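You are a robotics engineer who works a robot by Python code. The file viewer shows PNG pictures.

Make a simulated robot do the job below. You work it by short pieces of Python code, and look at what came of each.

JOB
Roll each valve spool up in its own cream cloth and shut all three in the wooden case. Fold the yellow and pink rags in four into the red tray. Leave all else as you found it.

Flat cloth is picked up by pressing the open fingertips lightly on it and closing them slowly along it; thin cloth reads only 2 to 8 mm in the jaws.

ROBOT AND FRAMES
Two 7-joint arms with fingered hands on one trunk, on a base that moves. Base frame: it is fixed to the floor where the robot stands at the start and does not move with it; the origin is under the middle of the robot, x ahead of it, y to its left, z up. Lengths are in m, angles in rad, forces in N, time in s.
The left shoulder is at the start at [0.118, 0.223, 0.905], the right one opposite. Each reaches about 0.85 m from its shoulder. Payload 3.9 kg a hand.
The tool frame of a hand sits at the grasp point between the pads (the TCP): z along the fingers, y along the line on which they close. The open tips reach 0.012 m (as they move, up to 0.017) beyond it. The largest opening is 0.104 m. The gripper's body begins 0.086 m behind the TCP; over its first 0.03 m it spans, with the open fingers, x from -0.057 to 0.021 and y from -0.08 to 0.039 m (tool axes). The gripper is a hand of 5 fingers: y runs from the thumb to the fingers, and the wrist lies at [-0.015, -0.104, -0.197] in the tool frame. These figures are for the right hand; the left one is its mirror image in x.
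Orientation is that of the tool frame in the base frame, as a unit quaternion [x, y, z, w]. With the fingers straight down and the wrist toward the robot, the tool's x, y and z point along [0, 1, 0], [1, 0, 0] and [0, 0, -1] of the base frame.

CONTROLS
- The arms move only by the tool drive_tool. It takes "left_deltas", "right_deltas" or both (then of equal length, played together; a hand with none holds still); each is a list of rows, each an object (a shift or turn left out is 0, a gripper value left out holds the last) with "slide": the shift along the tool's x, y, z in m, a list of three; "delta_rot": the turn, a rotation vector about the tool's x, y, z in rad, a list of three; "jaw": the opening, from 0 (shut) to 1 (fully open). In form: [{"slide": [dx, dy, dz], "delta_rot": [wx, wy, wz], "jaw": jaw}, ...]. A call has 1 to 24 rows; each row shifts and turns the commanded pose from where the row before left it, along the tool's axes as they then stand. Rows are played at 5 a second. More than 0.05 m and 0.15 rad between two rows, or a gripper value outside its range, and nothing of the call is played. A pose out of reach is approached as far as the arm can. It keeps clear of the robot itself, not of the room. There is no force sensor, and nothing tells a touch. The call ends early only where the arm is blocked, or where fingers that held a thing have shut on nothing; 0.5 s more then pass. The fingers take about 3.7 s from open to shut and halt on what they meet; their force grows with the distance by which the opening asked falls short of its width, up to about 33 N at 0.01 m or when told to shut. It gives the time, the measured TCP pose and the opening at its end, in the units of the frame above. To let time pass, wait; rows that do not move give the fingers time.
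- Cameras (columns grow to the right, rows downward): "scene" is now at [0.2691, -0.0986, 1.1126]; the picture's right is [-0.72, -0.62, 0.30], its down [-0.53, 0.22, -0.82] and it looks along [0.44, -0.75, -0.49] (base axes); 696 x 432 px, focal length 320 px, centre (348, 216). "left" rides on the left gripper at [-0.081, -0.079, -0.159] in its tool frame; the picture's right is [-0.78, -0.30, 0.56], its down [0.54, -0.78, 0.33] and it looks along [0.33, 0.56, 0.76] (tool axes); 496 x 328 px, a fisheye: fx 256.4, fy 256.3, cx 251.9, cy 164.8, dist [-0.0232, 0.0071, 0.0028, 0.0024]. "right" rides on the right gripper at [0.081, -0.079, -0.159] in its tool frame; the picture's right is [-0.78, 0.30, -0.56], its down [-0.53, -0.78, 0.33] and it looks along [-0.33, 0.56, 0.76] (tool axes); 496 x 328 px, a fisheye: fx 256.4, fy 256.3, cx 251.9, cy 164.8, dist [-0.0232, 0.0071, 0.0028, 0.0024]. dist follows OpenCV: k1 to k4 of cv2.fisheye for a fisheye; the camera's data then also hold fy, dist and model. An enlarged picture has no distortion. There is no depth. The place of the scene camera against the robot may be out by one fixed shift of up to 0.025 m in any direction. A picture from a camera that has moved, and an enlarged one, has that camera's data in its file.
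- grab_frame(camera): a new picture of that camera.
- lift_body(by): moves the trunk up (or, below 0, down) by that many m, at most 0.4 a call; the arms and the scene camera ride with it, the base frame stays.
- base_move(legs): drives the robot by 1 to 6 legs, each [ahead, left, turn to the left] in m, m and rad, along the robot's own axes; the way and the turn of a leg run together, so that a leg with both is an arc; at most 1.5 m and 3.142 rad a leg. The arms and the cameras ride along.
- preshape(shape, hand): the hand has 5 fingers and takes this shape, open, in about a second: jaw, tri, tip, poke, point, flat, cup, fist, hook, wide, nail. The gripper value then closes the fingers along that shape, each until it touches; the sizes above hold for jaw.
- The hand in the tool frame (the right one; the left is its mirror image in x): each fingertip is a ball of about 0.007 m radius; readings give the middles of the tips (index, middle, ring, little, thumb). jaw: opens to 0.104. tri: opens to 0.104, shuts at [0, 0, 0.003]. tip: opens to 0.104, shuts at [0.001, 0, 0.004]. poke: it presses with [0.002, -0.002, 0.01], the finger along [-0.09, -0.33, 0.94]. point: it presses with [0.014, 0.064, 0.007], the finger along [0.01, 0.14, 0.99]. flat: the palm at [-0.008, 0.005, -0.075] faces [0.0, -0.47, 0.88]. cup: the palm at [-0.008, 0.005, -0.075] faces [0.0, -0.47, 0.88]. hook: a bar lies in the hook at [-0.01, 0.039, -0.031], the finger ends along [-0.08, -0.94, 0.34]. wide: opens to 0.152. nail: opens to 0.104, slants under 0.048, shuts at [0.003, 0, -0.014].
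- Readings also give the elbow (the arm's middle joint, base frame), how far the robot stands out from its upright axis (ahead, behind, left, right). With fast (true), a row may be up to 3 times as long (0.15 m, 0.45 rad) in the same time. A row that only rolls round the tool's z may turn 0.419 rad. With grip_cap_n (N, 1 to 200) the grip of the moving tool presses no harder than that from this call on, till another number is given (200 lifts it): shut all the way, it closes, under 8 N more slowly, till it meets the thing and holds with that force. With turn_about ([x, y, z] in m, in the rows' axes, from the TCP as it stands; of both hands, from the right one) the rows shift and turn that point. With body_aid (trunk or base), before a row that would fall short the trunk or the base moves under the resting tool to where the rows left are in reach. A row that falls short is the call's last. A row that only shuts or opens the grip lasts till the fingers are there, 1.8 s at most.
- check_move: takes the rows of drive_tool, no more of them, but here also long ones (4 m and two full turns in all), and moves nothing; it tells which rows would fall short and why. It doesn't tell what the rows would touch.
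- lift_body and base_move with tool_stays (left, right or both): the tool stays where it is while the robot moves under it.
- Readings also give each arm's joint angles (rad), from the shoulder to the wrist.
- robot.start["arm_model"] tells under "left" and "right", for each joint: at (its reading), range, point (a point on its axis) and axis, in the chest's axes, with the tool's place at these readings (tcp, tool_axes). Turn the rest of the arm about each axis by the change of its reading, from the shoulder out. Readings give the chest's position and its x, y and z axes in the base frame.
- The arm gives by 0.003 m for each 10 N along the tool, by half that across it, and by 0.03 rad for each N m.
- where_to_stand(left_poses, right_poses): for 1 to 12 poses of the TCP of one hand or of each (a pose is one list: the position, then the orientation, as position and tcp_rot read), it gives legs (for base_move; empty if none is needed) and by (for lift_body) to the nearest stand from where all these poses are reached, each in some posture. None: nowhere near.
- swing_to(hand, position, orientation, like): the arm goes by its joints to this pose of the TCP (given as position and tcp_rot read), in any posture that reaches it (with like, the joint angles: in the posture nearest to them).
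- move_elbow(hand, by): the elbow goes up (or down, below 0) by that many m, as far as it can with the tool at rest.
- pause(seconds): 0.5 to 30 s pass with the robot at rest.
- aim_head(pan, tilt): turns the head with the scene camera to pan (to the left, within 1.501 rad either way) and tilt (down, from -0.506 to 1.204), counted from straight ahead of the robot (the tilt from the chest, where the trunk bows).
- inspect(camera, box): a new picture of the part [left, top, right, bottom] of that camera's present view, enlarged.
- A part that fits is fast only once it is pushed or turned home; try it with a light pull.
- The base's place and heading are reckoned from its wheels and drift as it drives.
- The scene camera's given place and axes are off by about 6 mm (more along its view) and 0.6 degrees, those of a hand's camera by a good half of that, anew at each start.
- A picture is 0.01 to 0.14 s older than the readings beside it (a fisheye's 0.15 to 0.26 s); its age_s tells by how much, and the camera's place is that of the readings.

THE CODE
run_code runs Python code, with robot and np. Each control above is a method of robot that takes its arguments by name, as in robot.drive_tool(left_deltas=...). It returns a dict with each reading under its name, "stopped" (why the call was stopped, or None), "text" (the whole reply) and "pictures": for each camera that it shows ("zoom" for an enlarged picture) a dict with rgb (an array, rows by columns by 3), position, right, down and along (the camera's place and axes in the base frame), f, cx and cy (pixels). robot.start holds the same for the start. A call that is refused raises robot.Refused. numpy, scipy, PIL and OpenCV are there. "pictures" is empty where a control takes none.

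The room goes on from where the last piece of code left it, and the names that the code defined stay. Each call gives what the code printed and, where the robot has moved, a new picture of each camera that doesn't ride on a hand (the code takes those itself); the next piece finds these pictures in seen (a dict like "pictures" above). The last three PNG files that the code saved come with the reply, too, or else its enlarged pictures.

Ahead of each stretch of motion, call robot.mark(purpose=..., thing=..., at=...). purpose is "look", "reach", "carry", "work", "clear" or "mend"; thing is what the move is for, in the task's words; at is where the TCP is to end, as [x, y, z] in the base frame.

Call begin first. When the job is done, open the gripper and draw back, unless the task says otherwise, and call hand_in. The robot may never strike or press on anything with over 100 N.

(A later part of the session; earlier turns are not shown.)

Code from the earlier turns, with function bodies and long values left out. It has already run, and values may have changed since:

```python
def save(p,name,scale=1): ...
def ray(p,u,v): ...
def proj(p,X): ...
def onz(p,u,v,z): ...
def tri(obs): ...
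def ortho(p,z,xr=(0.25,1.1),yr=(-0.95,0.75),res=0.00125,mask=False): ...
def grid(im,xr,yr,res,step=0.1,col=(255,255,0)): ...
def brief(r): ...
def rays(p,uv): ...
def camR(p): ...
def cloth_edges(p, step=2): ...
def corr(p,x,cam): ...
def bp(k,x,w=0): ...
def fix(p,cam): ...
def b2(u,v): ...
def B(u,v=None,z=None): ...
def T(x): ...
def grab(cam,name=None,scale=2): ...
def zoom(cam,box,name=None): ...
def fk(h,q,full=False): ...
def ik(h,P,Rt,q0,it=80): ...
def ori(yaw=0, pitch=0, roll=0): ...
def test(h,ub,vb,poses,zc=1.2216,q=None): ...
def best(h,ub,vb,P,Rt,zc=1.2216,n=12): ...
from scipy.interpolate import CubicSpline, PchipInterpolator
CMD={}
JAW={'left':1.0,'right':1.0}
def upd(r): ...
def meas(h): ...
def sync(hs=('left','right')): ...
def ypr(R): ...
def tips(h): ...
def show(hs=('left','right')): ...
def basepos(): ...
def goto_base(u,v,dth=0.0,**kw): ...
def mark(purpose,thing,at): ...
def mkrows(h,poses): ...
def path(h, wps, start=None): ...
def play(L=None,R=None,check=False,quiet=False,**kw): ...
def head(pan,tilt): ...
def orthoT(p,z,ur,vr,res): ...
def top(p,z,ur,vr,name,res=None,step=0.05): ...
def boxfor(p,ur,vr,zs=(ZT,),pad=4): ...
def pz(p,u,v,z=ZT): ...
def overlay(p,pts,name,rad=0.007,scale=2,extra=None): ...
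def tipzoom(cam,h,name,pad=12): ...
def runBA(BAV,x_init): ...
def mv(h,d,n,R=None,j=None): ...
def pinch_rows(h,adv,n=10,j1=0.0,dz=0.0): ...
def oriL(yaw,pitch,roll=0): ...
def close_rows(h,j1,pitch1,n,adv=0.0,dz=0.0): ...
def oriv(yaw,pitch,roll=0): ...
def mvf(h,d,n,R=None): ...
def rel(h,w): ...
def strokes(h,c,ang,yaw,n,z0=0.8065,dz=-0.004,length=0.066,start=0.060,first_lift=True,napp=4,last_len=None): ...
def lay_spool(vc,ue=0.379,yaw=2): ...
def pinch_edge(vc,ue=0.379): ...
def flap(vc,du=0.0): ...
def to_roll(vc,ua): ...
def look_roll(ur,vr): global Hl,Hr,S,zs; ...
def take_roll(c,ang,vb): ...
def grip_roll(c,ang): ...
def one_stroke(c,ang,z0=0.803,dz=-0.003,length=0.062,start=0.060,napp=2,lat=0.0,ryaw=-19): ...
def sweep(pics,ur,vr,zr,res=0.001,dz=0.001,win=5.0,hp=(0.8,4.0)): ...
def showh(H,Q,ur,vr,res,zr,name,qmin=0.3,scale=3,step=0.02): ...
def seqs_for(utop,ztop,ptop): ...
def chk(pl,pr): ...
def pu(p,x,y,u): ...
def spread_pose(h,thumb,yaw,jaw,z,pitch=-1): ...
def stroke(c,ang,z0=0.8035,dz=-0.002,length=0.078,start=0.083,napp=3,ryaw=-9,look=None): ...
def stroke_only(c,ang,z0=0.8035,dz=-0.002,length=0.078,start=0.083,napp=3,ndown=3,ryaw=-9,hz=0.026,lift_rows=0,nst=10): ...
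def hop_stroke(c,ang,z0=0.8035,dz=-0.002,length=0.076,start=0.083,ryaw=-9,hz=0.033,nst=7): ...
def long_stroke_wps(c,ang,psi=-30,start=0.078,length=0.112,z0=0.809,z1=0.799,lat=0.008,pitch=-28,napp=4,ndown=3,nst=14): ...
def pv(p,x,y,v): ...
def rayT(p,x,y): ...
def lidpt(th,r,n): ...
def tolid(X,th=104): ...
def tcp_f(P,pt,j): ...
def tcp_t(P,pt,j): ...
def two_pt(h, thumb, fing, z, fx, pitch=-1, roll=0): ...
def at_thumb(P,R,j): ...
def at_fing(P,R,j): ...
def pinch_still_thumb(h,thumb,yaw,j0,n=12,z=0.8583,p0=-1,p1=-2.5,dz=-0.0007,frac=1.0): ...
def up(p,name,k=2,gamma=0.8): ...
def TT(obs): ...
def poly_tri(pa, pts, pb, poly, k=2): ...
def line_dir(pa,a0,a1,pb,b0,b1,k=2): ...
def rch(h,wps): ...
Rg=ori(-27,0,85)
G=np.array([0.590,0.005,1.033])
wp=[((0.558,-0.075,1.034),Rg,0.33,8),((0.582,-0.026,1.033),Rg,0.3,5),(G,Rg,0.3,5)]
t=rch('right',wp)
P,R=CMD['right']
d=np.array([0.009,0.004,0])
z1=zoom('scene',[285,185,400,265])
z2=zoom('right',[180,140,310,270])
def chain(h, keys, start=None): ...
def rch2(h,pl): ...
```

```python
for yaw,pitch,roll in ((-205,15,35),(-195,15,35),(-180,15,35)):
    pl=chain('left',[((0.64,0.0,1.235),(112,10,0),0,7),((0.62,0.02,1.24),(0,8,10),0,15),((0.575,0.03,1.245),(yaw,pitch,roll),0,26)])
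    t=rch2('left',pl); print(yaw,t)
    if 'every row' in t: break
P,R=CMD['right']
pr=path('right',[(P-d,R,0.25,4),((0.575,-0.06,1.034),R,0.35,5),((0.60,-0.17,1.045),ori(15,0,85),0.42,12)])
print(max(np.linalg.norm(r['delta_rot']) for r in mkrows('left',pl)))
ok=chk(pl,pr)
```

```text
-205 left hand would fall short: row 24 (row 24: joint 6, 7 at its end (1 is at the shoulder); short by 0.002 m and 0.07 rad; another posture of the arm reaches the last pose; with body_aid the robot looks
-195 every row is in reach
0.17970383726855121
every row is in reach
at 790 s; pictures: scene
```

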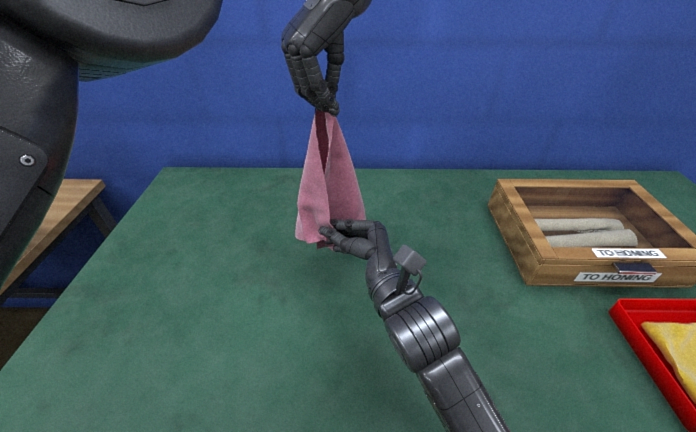

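```python
mark('mend','pink rag: bring its side corner round untwisted',(0.60,-0.17,1.045))
pl=chain('left',[((0.64,0.0,1.235),(112,10,0),0,7),((0.62,0.02,1.24),(0,8,10),0,19),((0.575,0.03,1.245),(-188,15,35),0,33)])
print(max(np.linalg.norm(r['delta_rot']) for r in mkrows('left',pl)))
if chk(pl,pr): play(L=pl,R=pr)
S=grab('scene','s.png'); pR=grab('right','r.png'); pL=grab('left','l.png')
```

```text
0.1394682849614327
every row is in reach
left P [0.5737 0.0328 1.2432] ypr [169.9  15.5  35. ] gap 0.0 dev [-1.3  2.8 -1.8] [-0.1 -0.5 -2.1] q [1.836, 0.375, -1.279, 1.089, 2.342, -2.007, -2.525] elbow [0.43 0.3  1.3 ]
right P [ 0.6001 -0.1699  1.045 ] ypr [15.1  0.1 85. ] gap 0.0426 dev [0.1 0.1 0. ] [-0.   0.1  0.1] q [1.37, 1.042, -1.822, 1.6, 0.349, 0.661, 2.457] elbow [ 0.31 -0.53  1.18]
t 804.2 stopped None
at 806 s; pictures: scene, s.png, r.png, l.png
```

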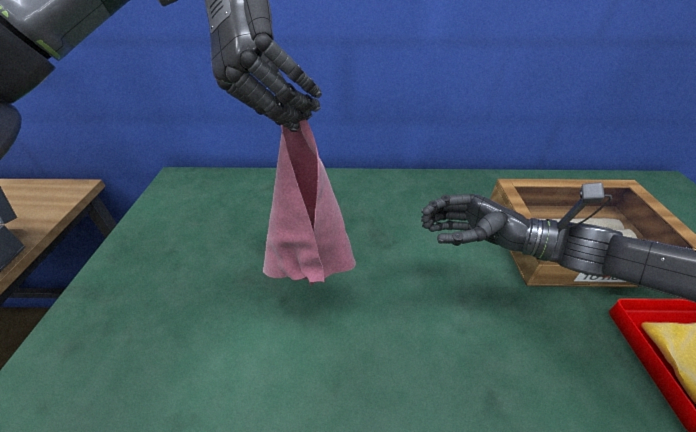

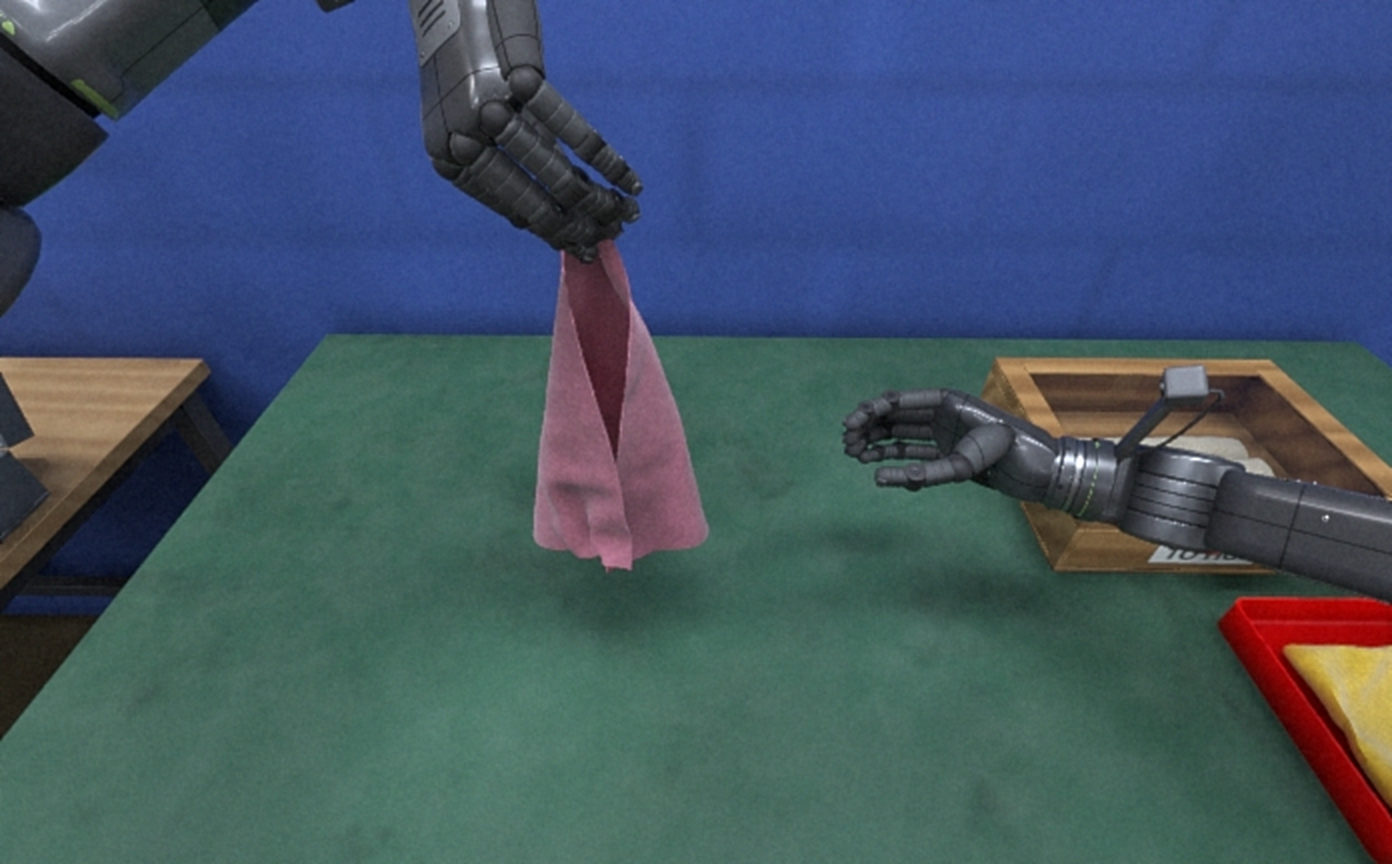

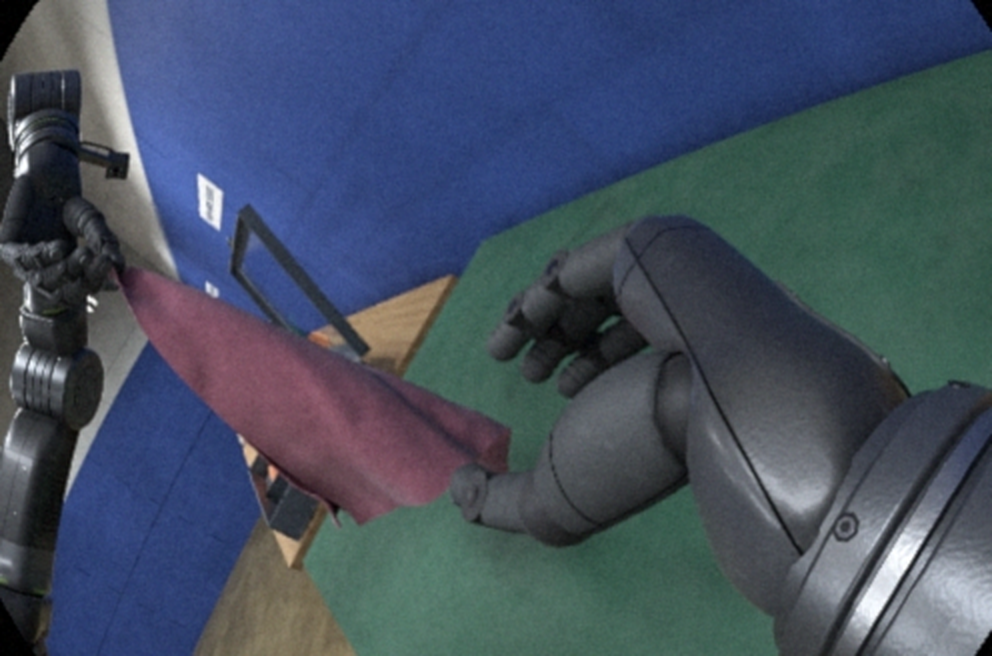

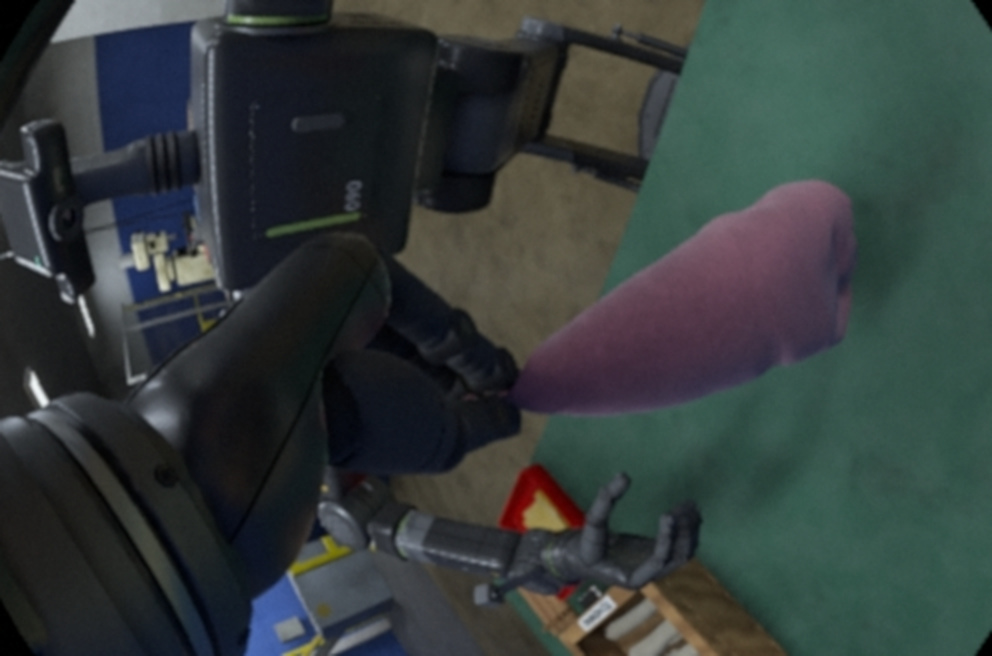

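```python
z1=zoom('scene',[255,220,370,292]); up(z1,'z1.png',2)
z2=zoom('right',[115,190,215,290]); up(z2,'z2.png')
z1b=zoom('scene',[255,220,370,292]); print(np.abs(z1b['rgb'].astype(int)-z1['rgb']).mean())
```

```text
7.143740244075493
at 810 s; pictures: z1.png, z2.png
```

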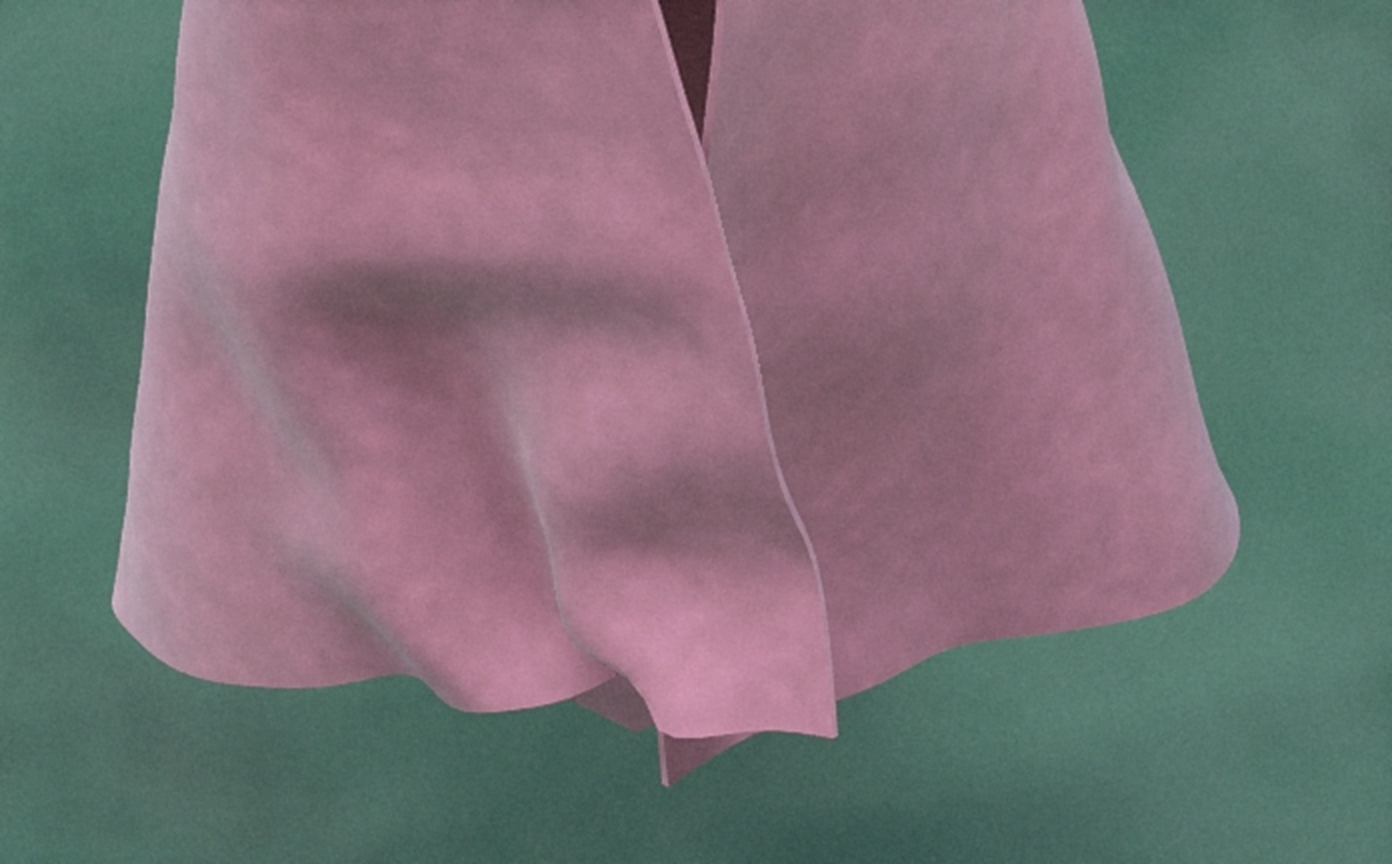

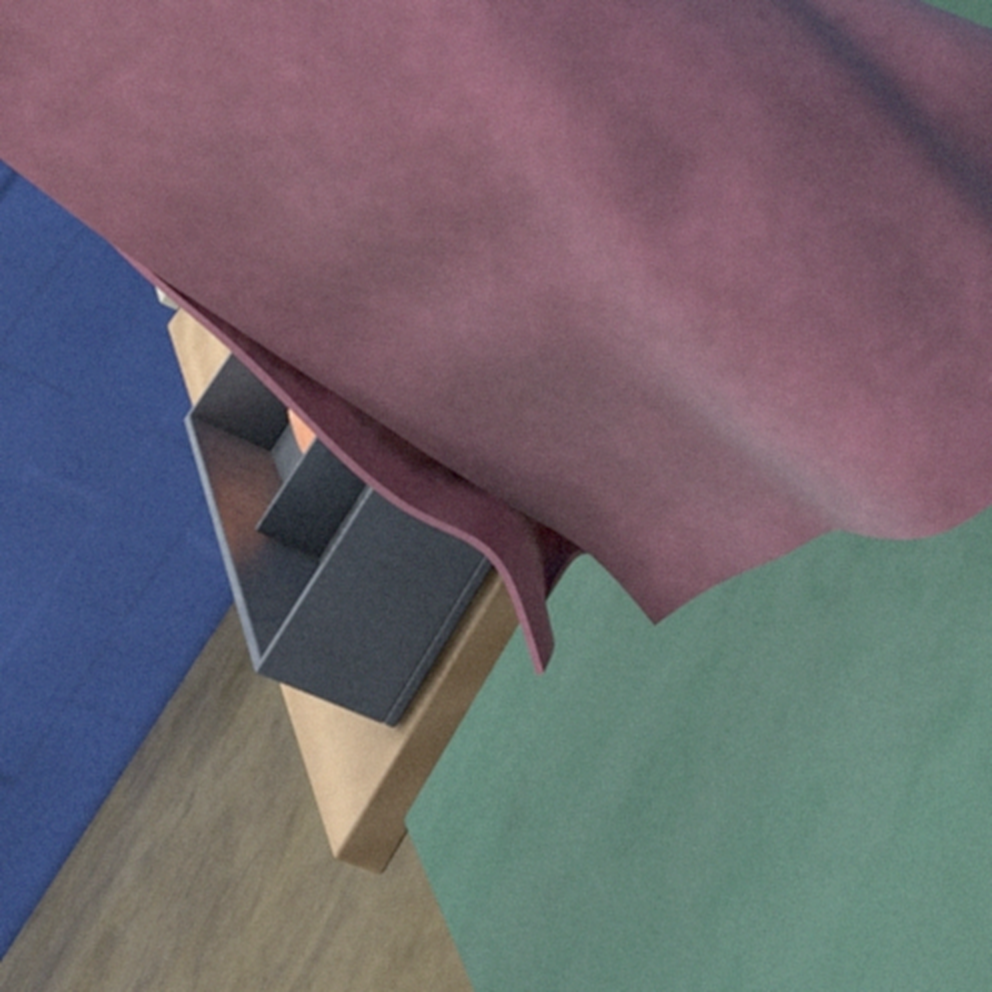

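```python
Ap,e=TT([(z1,835/2,737/2),(z2,541/2,672/2)]); print('A',Ap,e)
print('hem DA'); poly_tri(z1,[(828,650),(815,560),(780,470),(755,350),(700,140)],z2,[(541,672),(520,610),(490,555),(440,523),(390,495),(300,415),(230,345),(120,255)])
print('C',TT([(z1,666/2,786/2),(z2,656/2,624/2)]))
z1c=zoom('scene',[255,220,370,292]); up(z1c,'z1.png',2)
z2c=zoom('right',[115,190,215,290]); up(z2c,'z2.png')
```

```text
A [0.507 0.007 1.02 ] [0.0003, 0.0003]
hem DA
(828, 650) [0.514 0.008 1.029] [0.0, 0.0] [518. 606.]
(815, 560) [0.519 0.009 1.04 ] [0.0, 0.0] [476. 546.]
(780, 470) [0.52  0.013 1.055] [0.0, 0.0] [393. 496.]
(755, 350) [0.525 0.015 1.071] [0.0, 0.0] [312. 425.]
(700, 140) [0.532 0.02  1.098] [0.0, 0.0] [176. 301.]
C (array([0.517, 0.03 , 0.997]), [0.0003, 0.0003])
at 810 s; pictures: z1.png, z2.png
```

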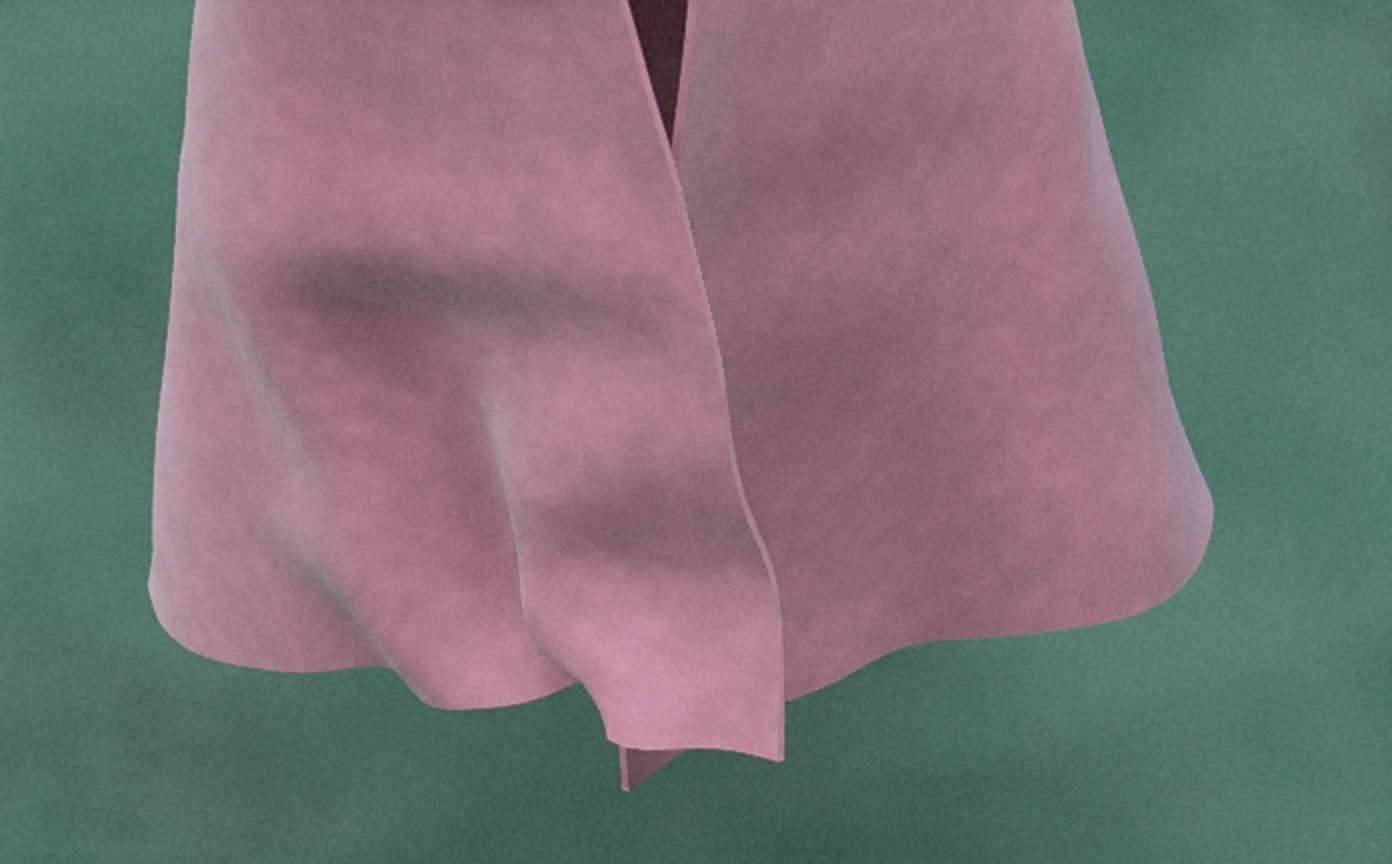

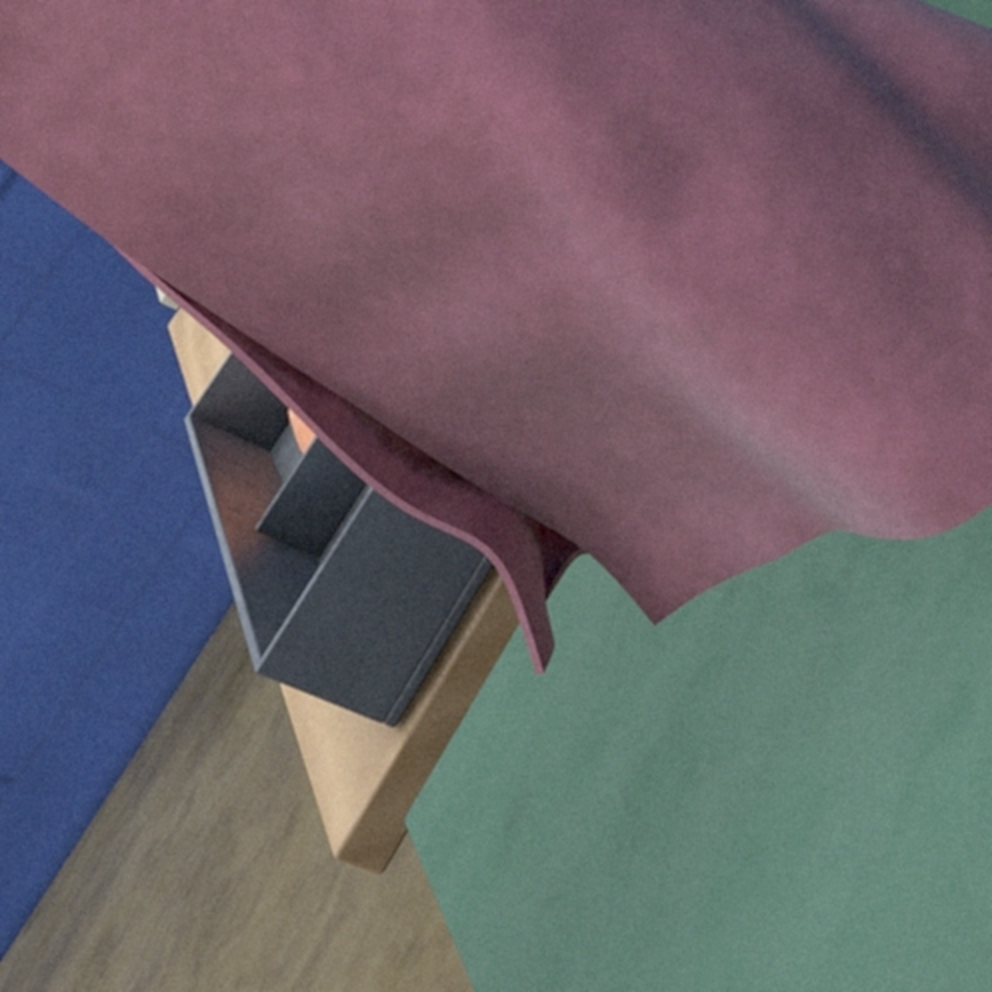

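```python
Ap,e=TT([(z1c,782/2,762/2),(z2c,541/2,672/2)]); print('A',Ap,e)
print('hem DA'); poly_tri(z1c,[(781,670),(775,585),(738,480),(720,350),(672,155)],z2c,[(541,672),(520,610),(490,555),(440,523),(390,495),(300,415),(230,345),(120,255)])
print('C',TT([(z1c,626/2,791/2),(z2c,656/2,624/2)]))
print('hem CB'); poly_tri(z1c,[(800,698),(900,648),(1000,637),(1130,616)],z2c,[(656,624),(720,583),(780,558),(835,531),(900,540),(950,533),(992,512)])
for yw in (-5,-12,-20):
    Rg=ori(yw,0,85)
    print(yw,rch('right',[((0.50,-0.08,1.04),Rg,0.33,9),((0.503,-0.005,1.038),Rg,0.3,5),((0.508,0.030,1.038),Rg,0.3,5)]))
```

```text
A [0.505 0.013 1.018] [0.0001, 0.0001]
hem DA
(781, 670) [0.513 0.013 1.026] [0.0, 0.0] [520. 610.]
(775, 585) [0.518 0.014 1.036] [0.0, 0.0] [487. 553.]
(738, 480) [0.52  0.018 1.054] [0.0, 0.0] [391. 496.]
(720, 350) [0.524 0.019 1.071] [0.0, 0.0] [307. 421.]
(672, 155) [0.531 0.023 1.096] [0.0001, 0.0001] [185. 308.]
C (array([0.516, 0.036, 0.996]), [0.0002, 0.0002])
hem CB
(800, 698) [0.536 0.015 0.99 ] [0.0, 0.0] [772. 561.]
(900, 648) [0.545 0.002 0.989] [0.0003, 0.0003] [829. 534.]
(1000, 637) [ 0.536 -0.012  1.004] [0.0, 0.0] [754. 569.]
(1130, 616) [ 0.528 -0.029  1.018] [0.0, 0.0] [681. 608.]
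-5 every row is in reach
-12 every row is in reach
-20 every row is in reach
at 810 s; pictures: scene
```

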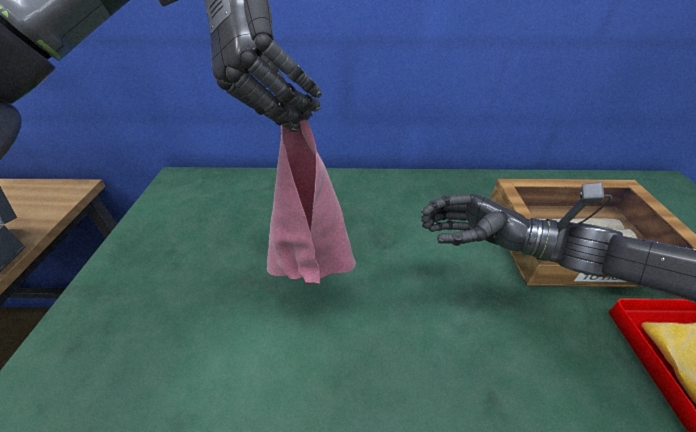

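```python
Rg=ori(-15,0,85); G=np.array([0.508,0.029,1.035])
mark('reach','the pink rag\'s other top corner',G)
play(R=path('right',[((0.50,-0.075,1.038),Rg,0.33,9),((0.503,-0.005,1.035),Rg,0.3,5),(G,Rg,0.3,5)]))
z1=zoom('scene',[260,215,375,300]); up(z1,'z1.png',1)
z2=zoom('right',[180,140,310,270]); up(z2,'z2.png')
```

```text
right P [0.5073 0.0284 1.0347] ypr [-14.7   0.2  84.8] gap 0.0313 dev [-0.7 -0.6 -0.3] [-0.1  0.2  0.3] q [-0.026, 0.152, -0.557, 2.243, 0.168, -0.627, 1.484] elbow [ 0.14 -0.29  0.9 ]
t 815.1 stopped None
at 816 s; pictures: scene, z1.png, z2.png
```

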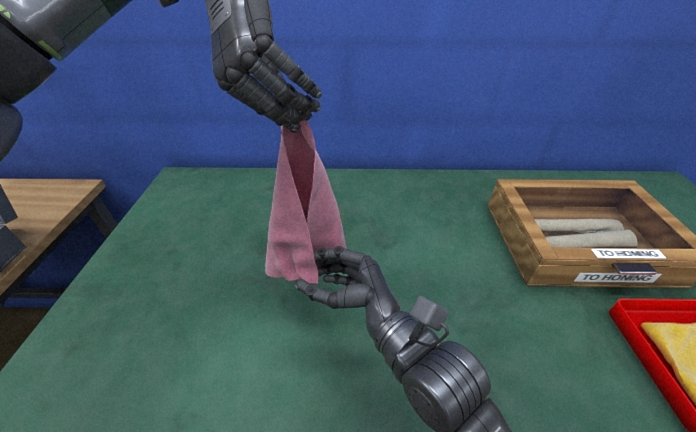

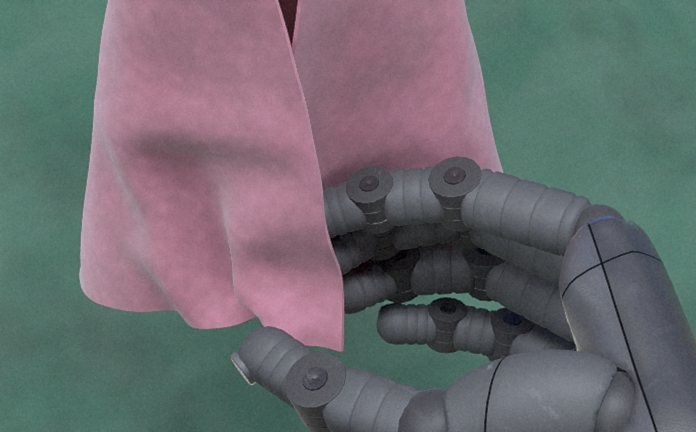

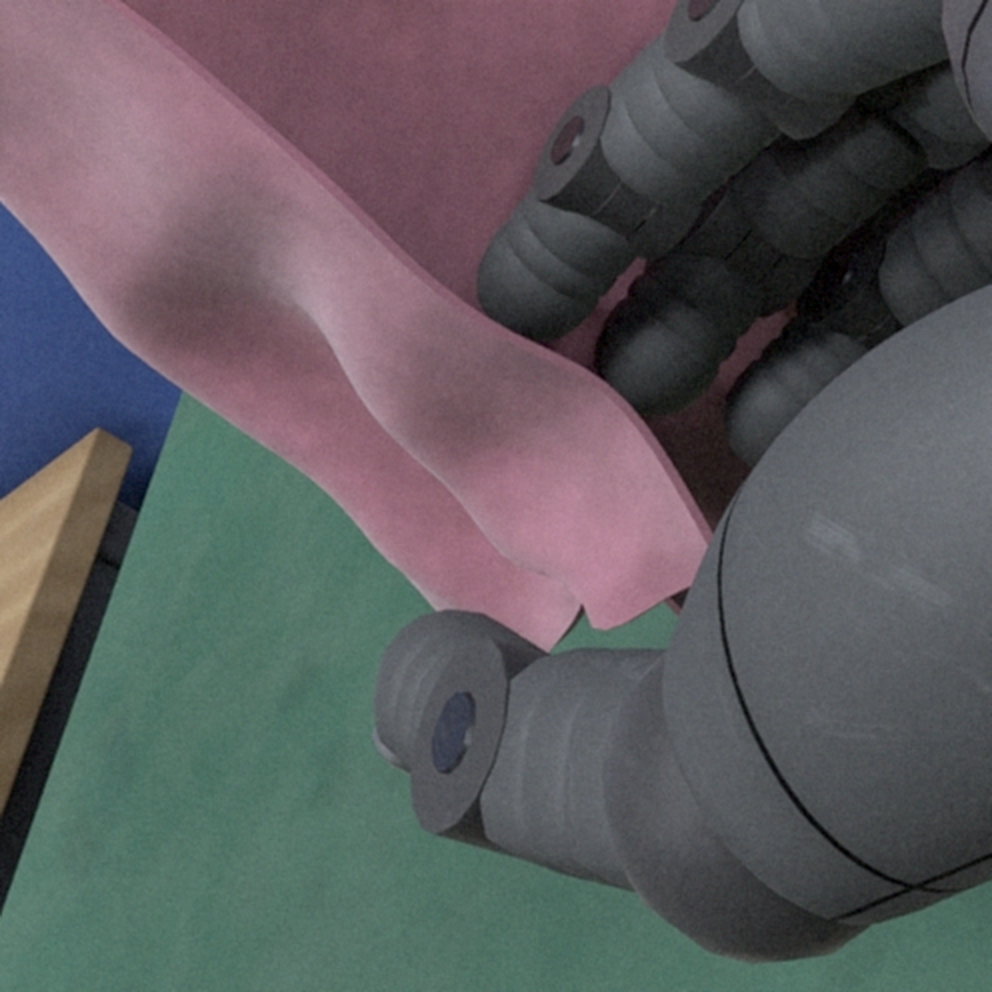

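```python
P,R=CMD['right']
d=np.array([0.009,0.002,0])
play(R=[(P+d*i/6,R,0.3*(1-i/6)) for i in range(1,7)]+[(P+d,R,0)]*2,grip_cap_n=20)
z2=zoom('right',[180,140,310,270]); up(z2,'z2.png')
print(np.linalg.norm(meas('left')[0]-meas('right')[0]))
```

```text
right P [0.5173 0.0308 1.0356] ypr [-14.8   0.1  84.9] gap 0.0 dev [ 0.3 -0.2  0.6] [-0.1  0.1  0.2] q [0.005, 0.141, -0.555, 2.215, 0.178, -0.63, 1.484] elbow [ 0.15 -0.29  0.9 ]
t 817.6 stopped None
0.21499465109625404
at 818 s; pictures: scene, z2.png
```

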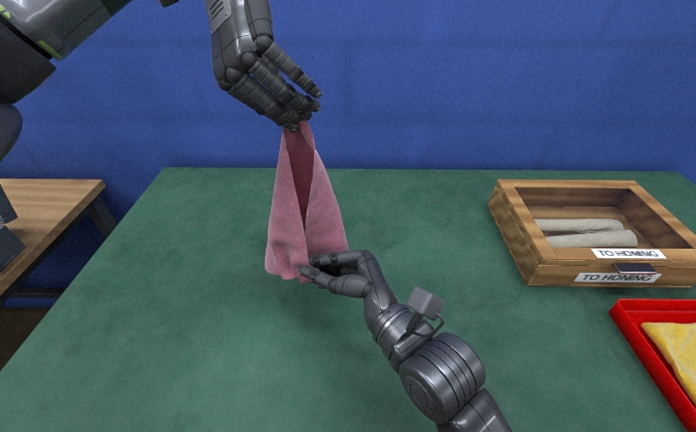

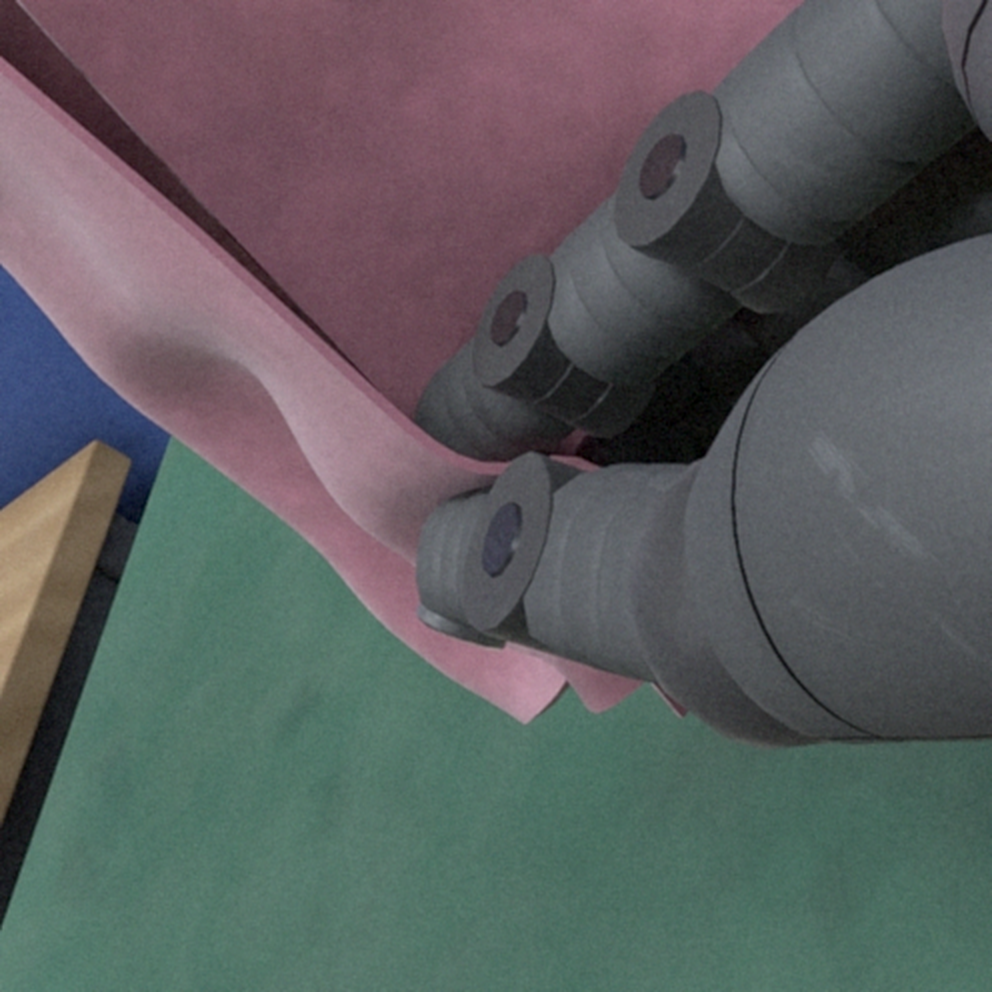

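```python
def chain(h,keys,start=None,a0=None):
    P0,Rr0=CMD[h] if start is None else start[:2]; j0=JAW[h] if start is None else start[2]
    ts=[0];Y=[np.r_[P0,ypr(Rr0) if a0 is None else a0]];js=[j0]
    for P,a,j,n in keys:
        ts.append(ts[-1]+n);Y.append(np.r_[P,a]);js.append(j)
    Y=np.array(Y,float); f=PchipInterpolator([-1.0]+ts+[ts[-1]+1.0],np.vstack([Y[0],Y,Y[-1]]))
    tt=np.arange(1,ts[-1]+1); return [(y[:3],ori(*y[3:]),j) for y,j in zip(f(tt),np.interp(tt,ts,js))]
pl=chain('left',[((0.585,0.04,1.222),(-95,10,20),0,16),((0.62,0.055,1.185),(-35,3,5),0,10),((0.66,0.07,1.14),(-8,0,-3),0,12)],a0=(-188,15,35))
pr=chain('right',[((0.525,-0.01,1.04),(-10,0,78),0,16),((0.59,-0.085,1.07),(0,0,48),0,10),((0.66,-0.135,1.14),(6,0,6),0,12)])
print(np.round([np.linalg.norm(a[0]-b[0]) for a,b in zip(pl,pr)],3))
print([max(np.linalg.norm(r['delta_rot']) for r in mkrows(h,p)) for h,p in (('left',pl),('right',pr))])
ok=chk(pl,pr)
```

```text
[0.218 0.217 0.217 0.216 0.215 0.213 0.212 0.21  0.209 0.207 0.206 0.204
 0.202 0.201 0.199 0.198 0.196 0.194 0.191 0.189 0.187 0.185 0.184 0.184
 0.184 0.184 0.183 0.183 0.183 0.184 0.186 0.189 0.192 0.196 0.199 0.202
 0.204 0.205]
[np.float64(0.14154796312130583), np.float64(0.0821796898711409)]
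every row is in reach
at 818 s; pictures: scene
```

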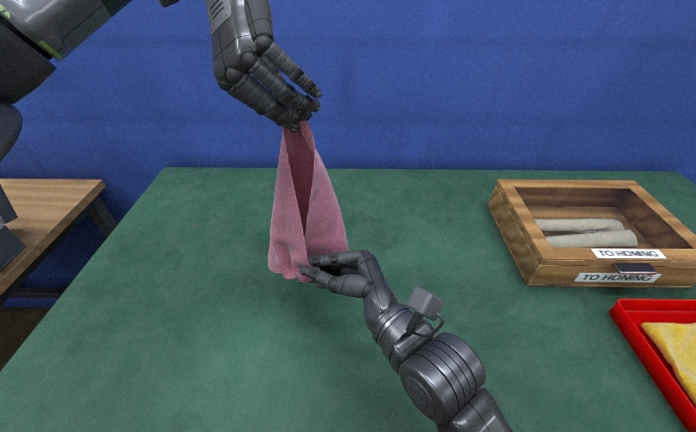

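```python
mark('work','pink rag: open it out between the hands',(0.66,0.07,1.14))
pl=chain('left',[((0.585,0.04,1.228),(-95,10,20),0,16),((0.62,0.055,1.195),(-35,3,5),0,10),((0.66,0.07,1.145),(-8,0,-3),0,12)],a0=(-188,15,35))
pr=chain('right',[((0.519,0.025,1.046),(-14,0,83),0,4),((0.528,-0.012,1.055),(-10,0,76),0,12),((0.59,-0.085,1.08),(0,0,48),0,10),((0.66,-0.135,1.145),(6,0,6),0,12)])
print(np.round([np.linalg.norm(a[0]-b[0]) for a,b in zip(pl,pr)],3))
if chk(pl,pr): play(L=pl,R=pr)
S=grab('scene','s.png'); pL=grab('left','l.png'); pR=grab('right','r.png')
```

```text
[0.216 0.213 0.209 0.206 0.204 0.202 0.201 0.199 0.198 0.197 0.195 0.194
 0.193 0.192 0.191 0.189 0.188 0.186 0.185 0.183 0.183 0.182 0.182 0.183
 0.183 0.184 0.184 0.184 0.184 0.185 0.186 0.189 0.192 0.196 0.199 0.202
 0.204 0.205]
every row is in reach
left P [0.6616 0.0706 1.1435] ypr [-10.1  -0.6  -2.7] gap 0.0 dev [ 1.6  0.6 -1.5] [ 0.2 -0.7 -2.1] q [2.157, 0.564, -1.997, 1.682, 1.52, -0.983, 1.005] elbow [0.37 0.35 1.37]
right P [ 0.6601 -0.1342  1.146 ] ypr [6.  0.2 6.1] gap 0.0 dev [0.1 0.8 1. ] [0.1 0.2 0. ] q [1.382, 0.503, -0.894, 1.698, 0.962, -1.686, 0.86] elbow [ 0.43 -0.4   1.18]
t 827.1 stopped None
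at 829 s; pictures: scene, s.png, l.png, r.png
```

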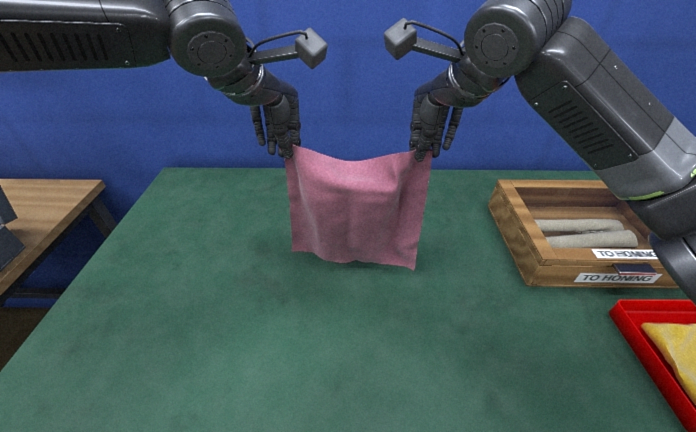

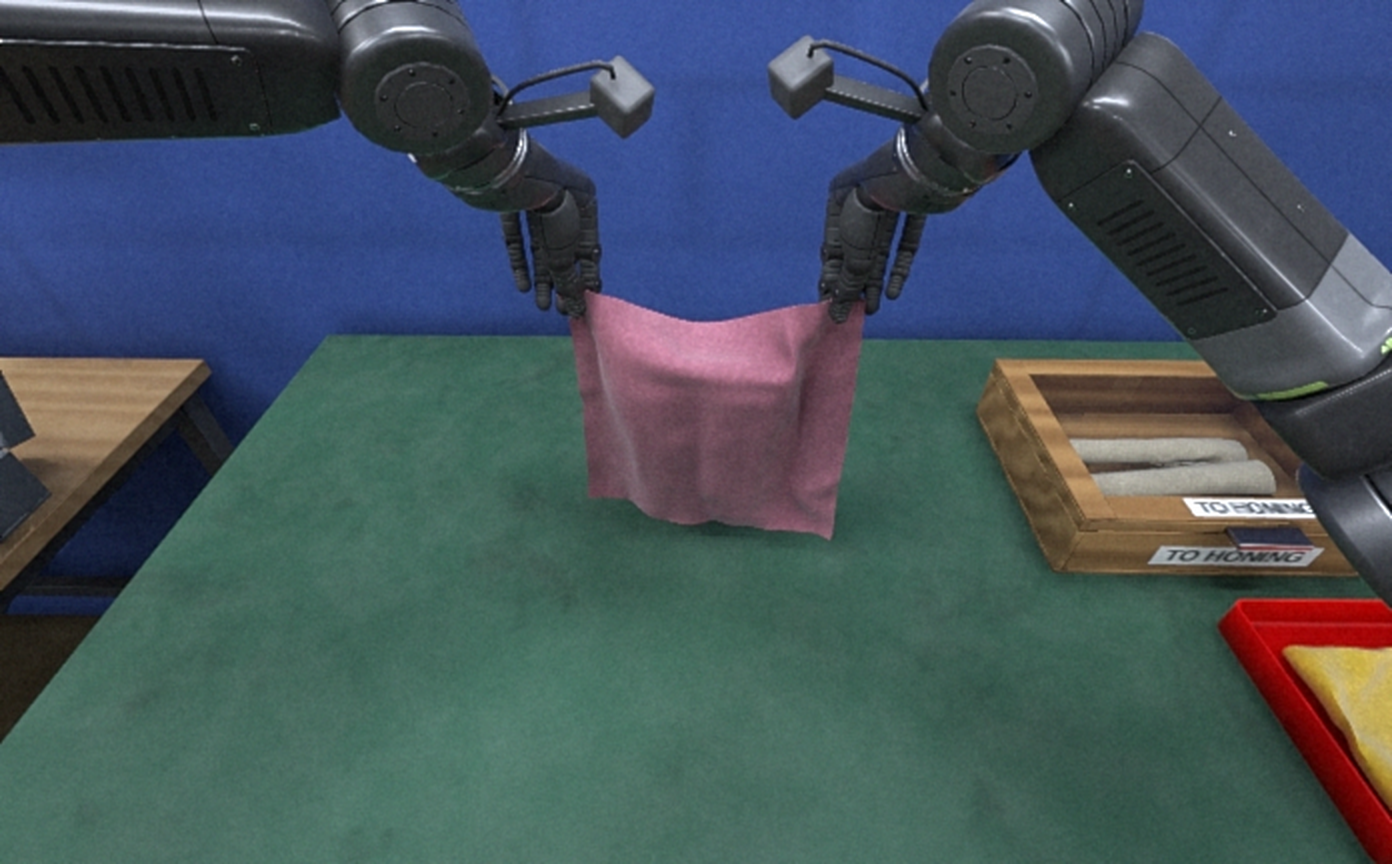

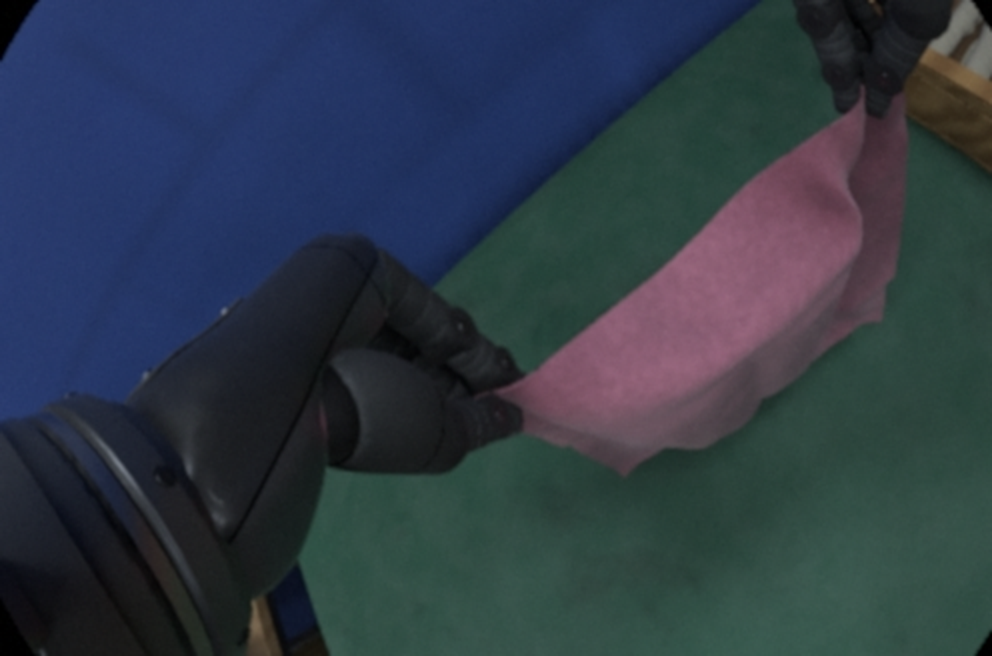

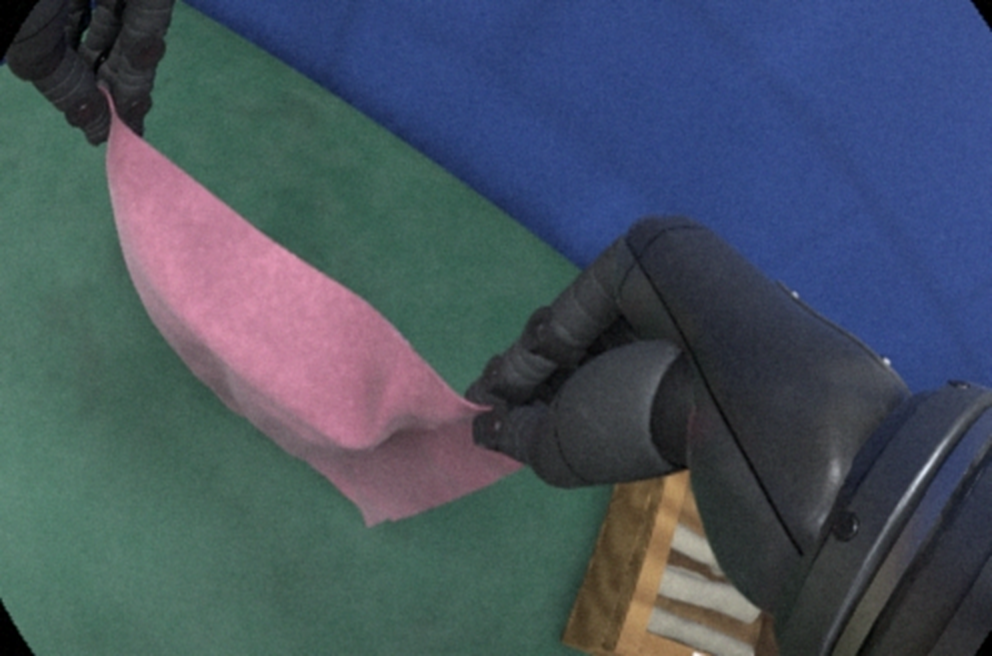

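```python
z1=zoom('scene',[270,135,450,280]); up(z1,'z1.png',2)
z2=zoom('left',[225,20,470,265]); up(z2,'z2.png')
z3=zoom('right',[30,25,280,275]); up(z3,'z3.png')
```

```text
at 833 s; pictures: z1.png, z2.png, z3.png
```

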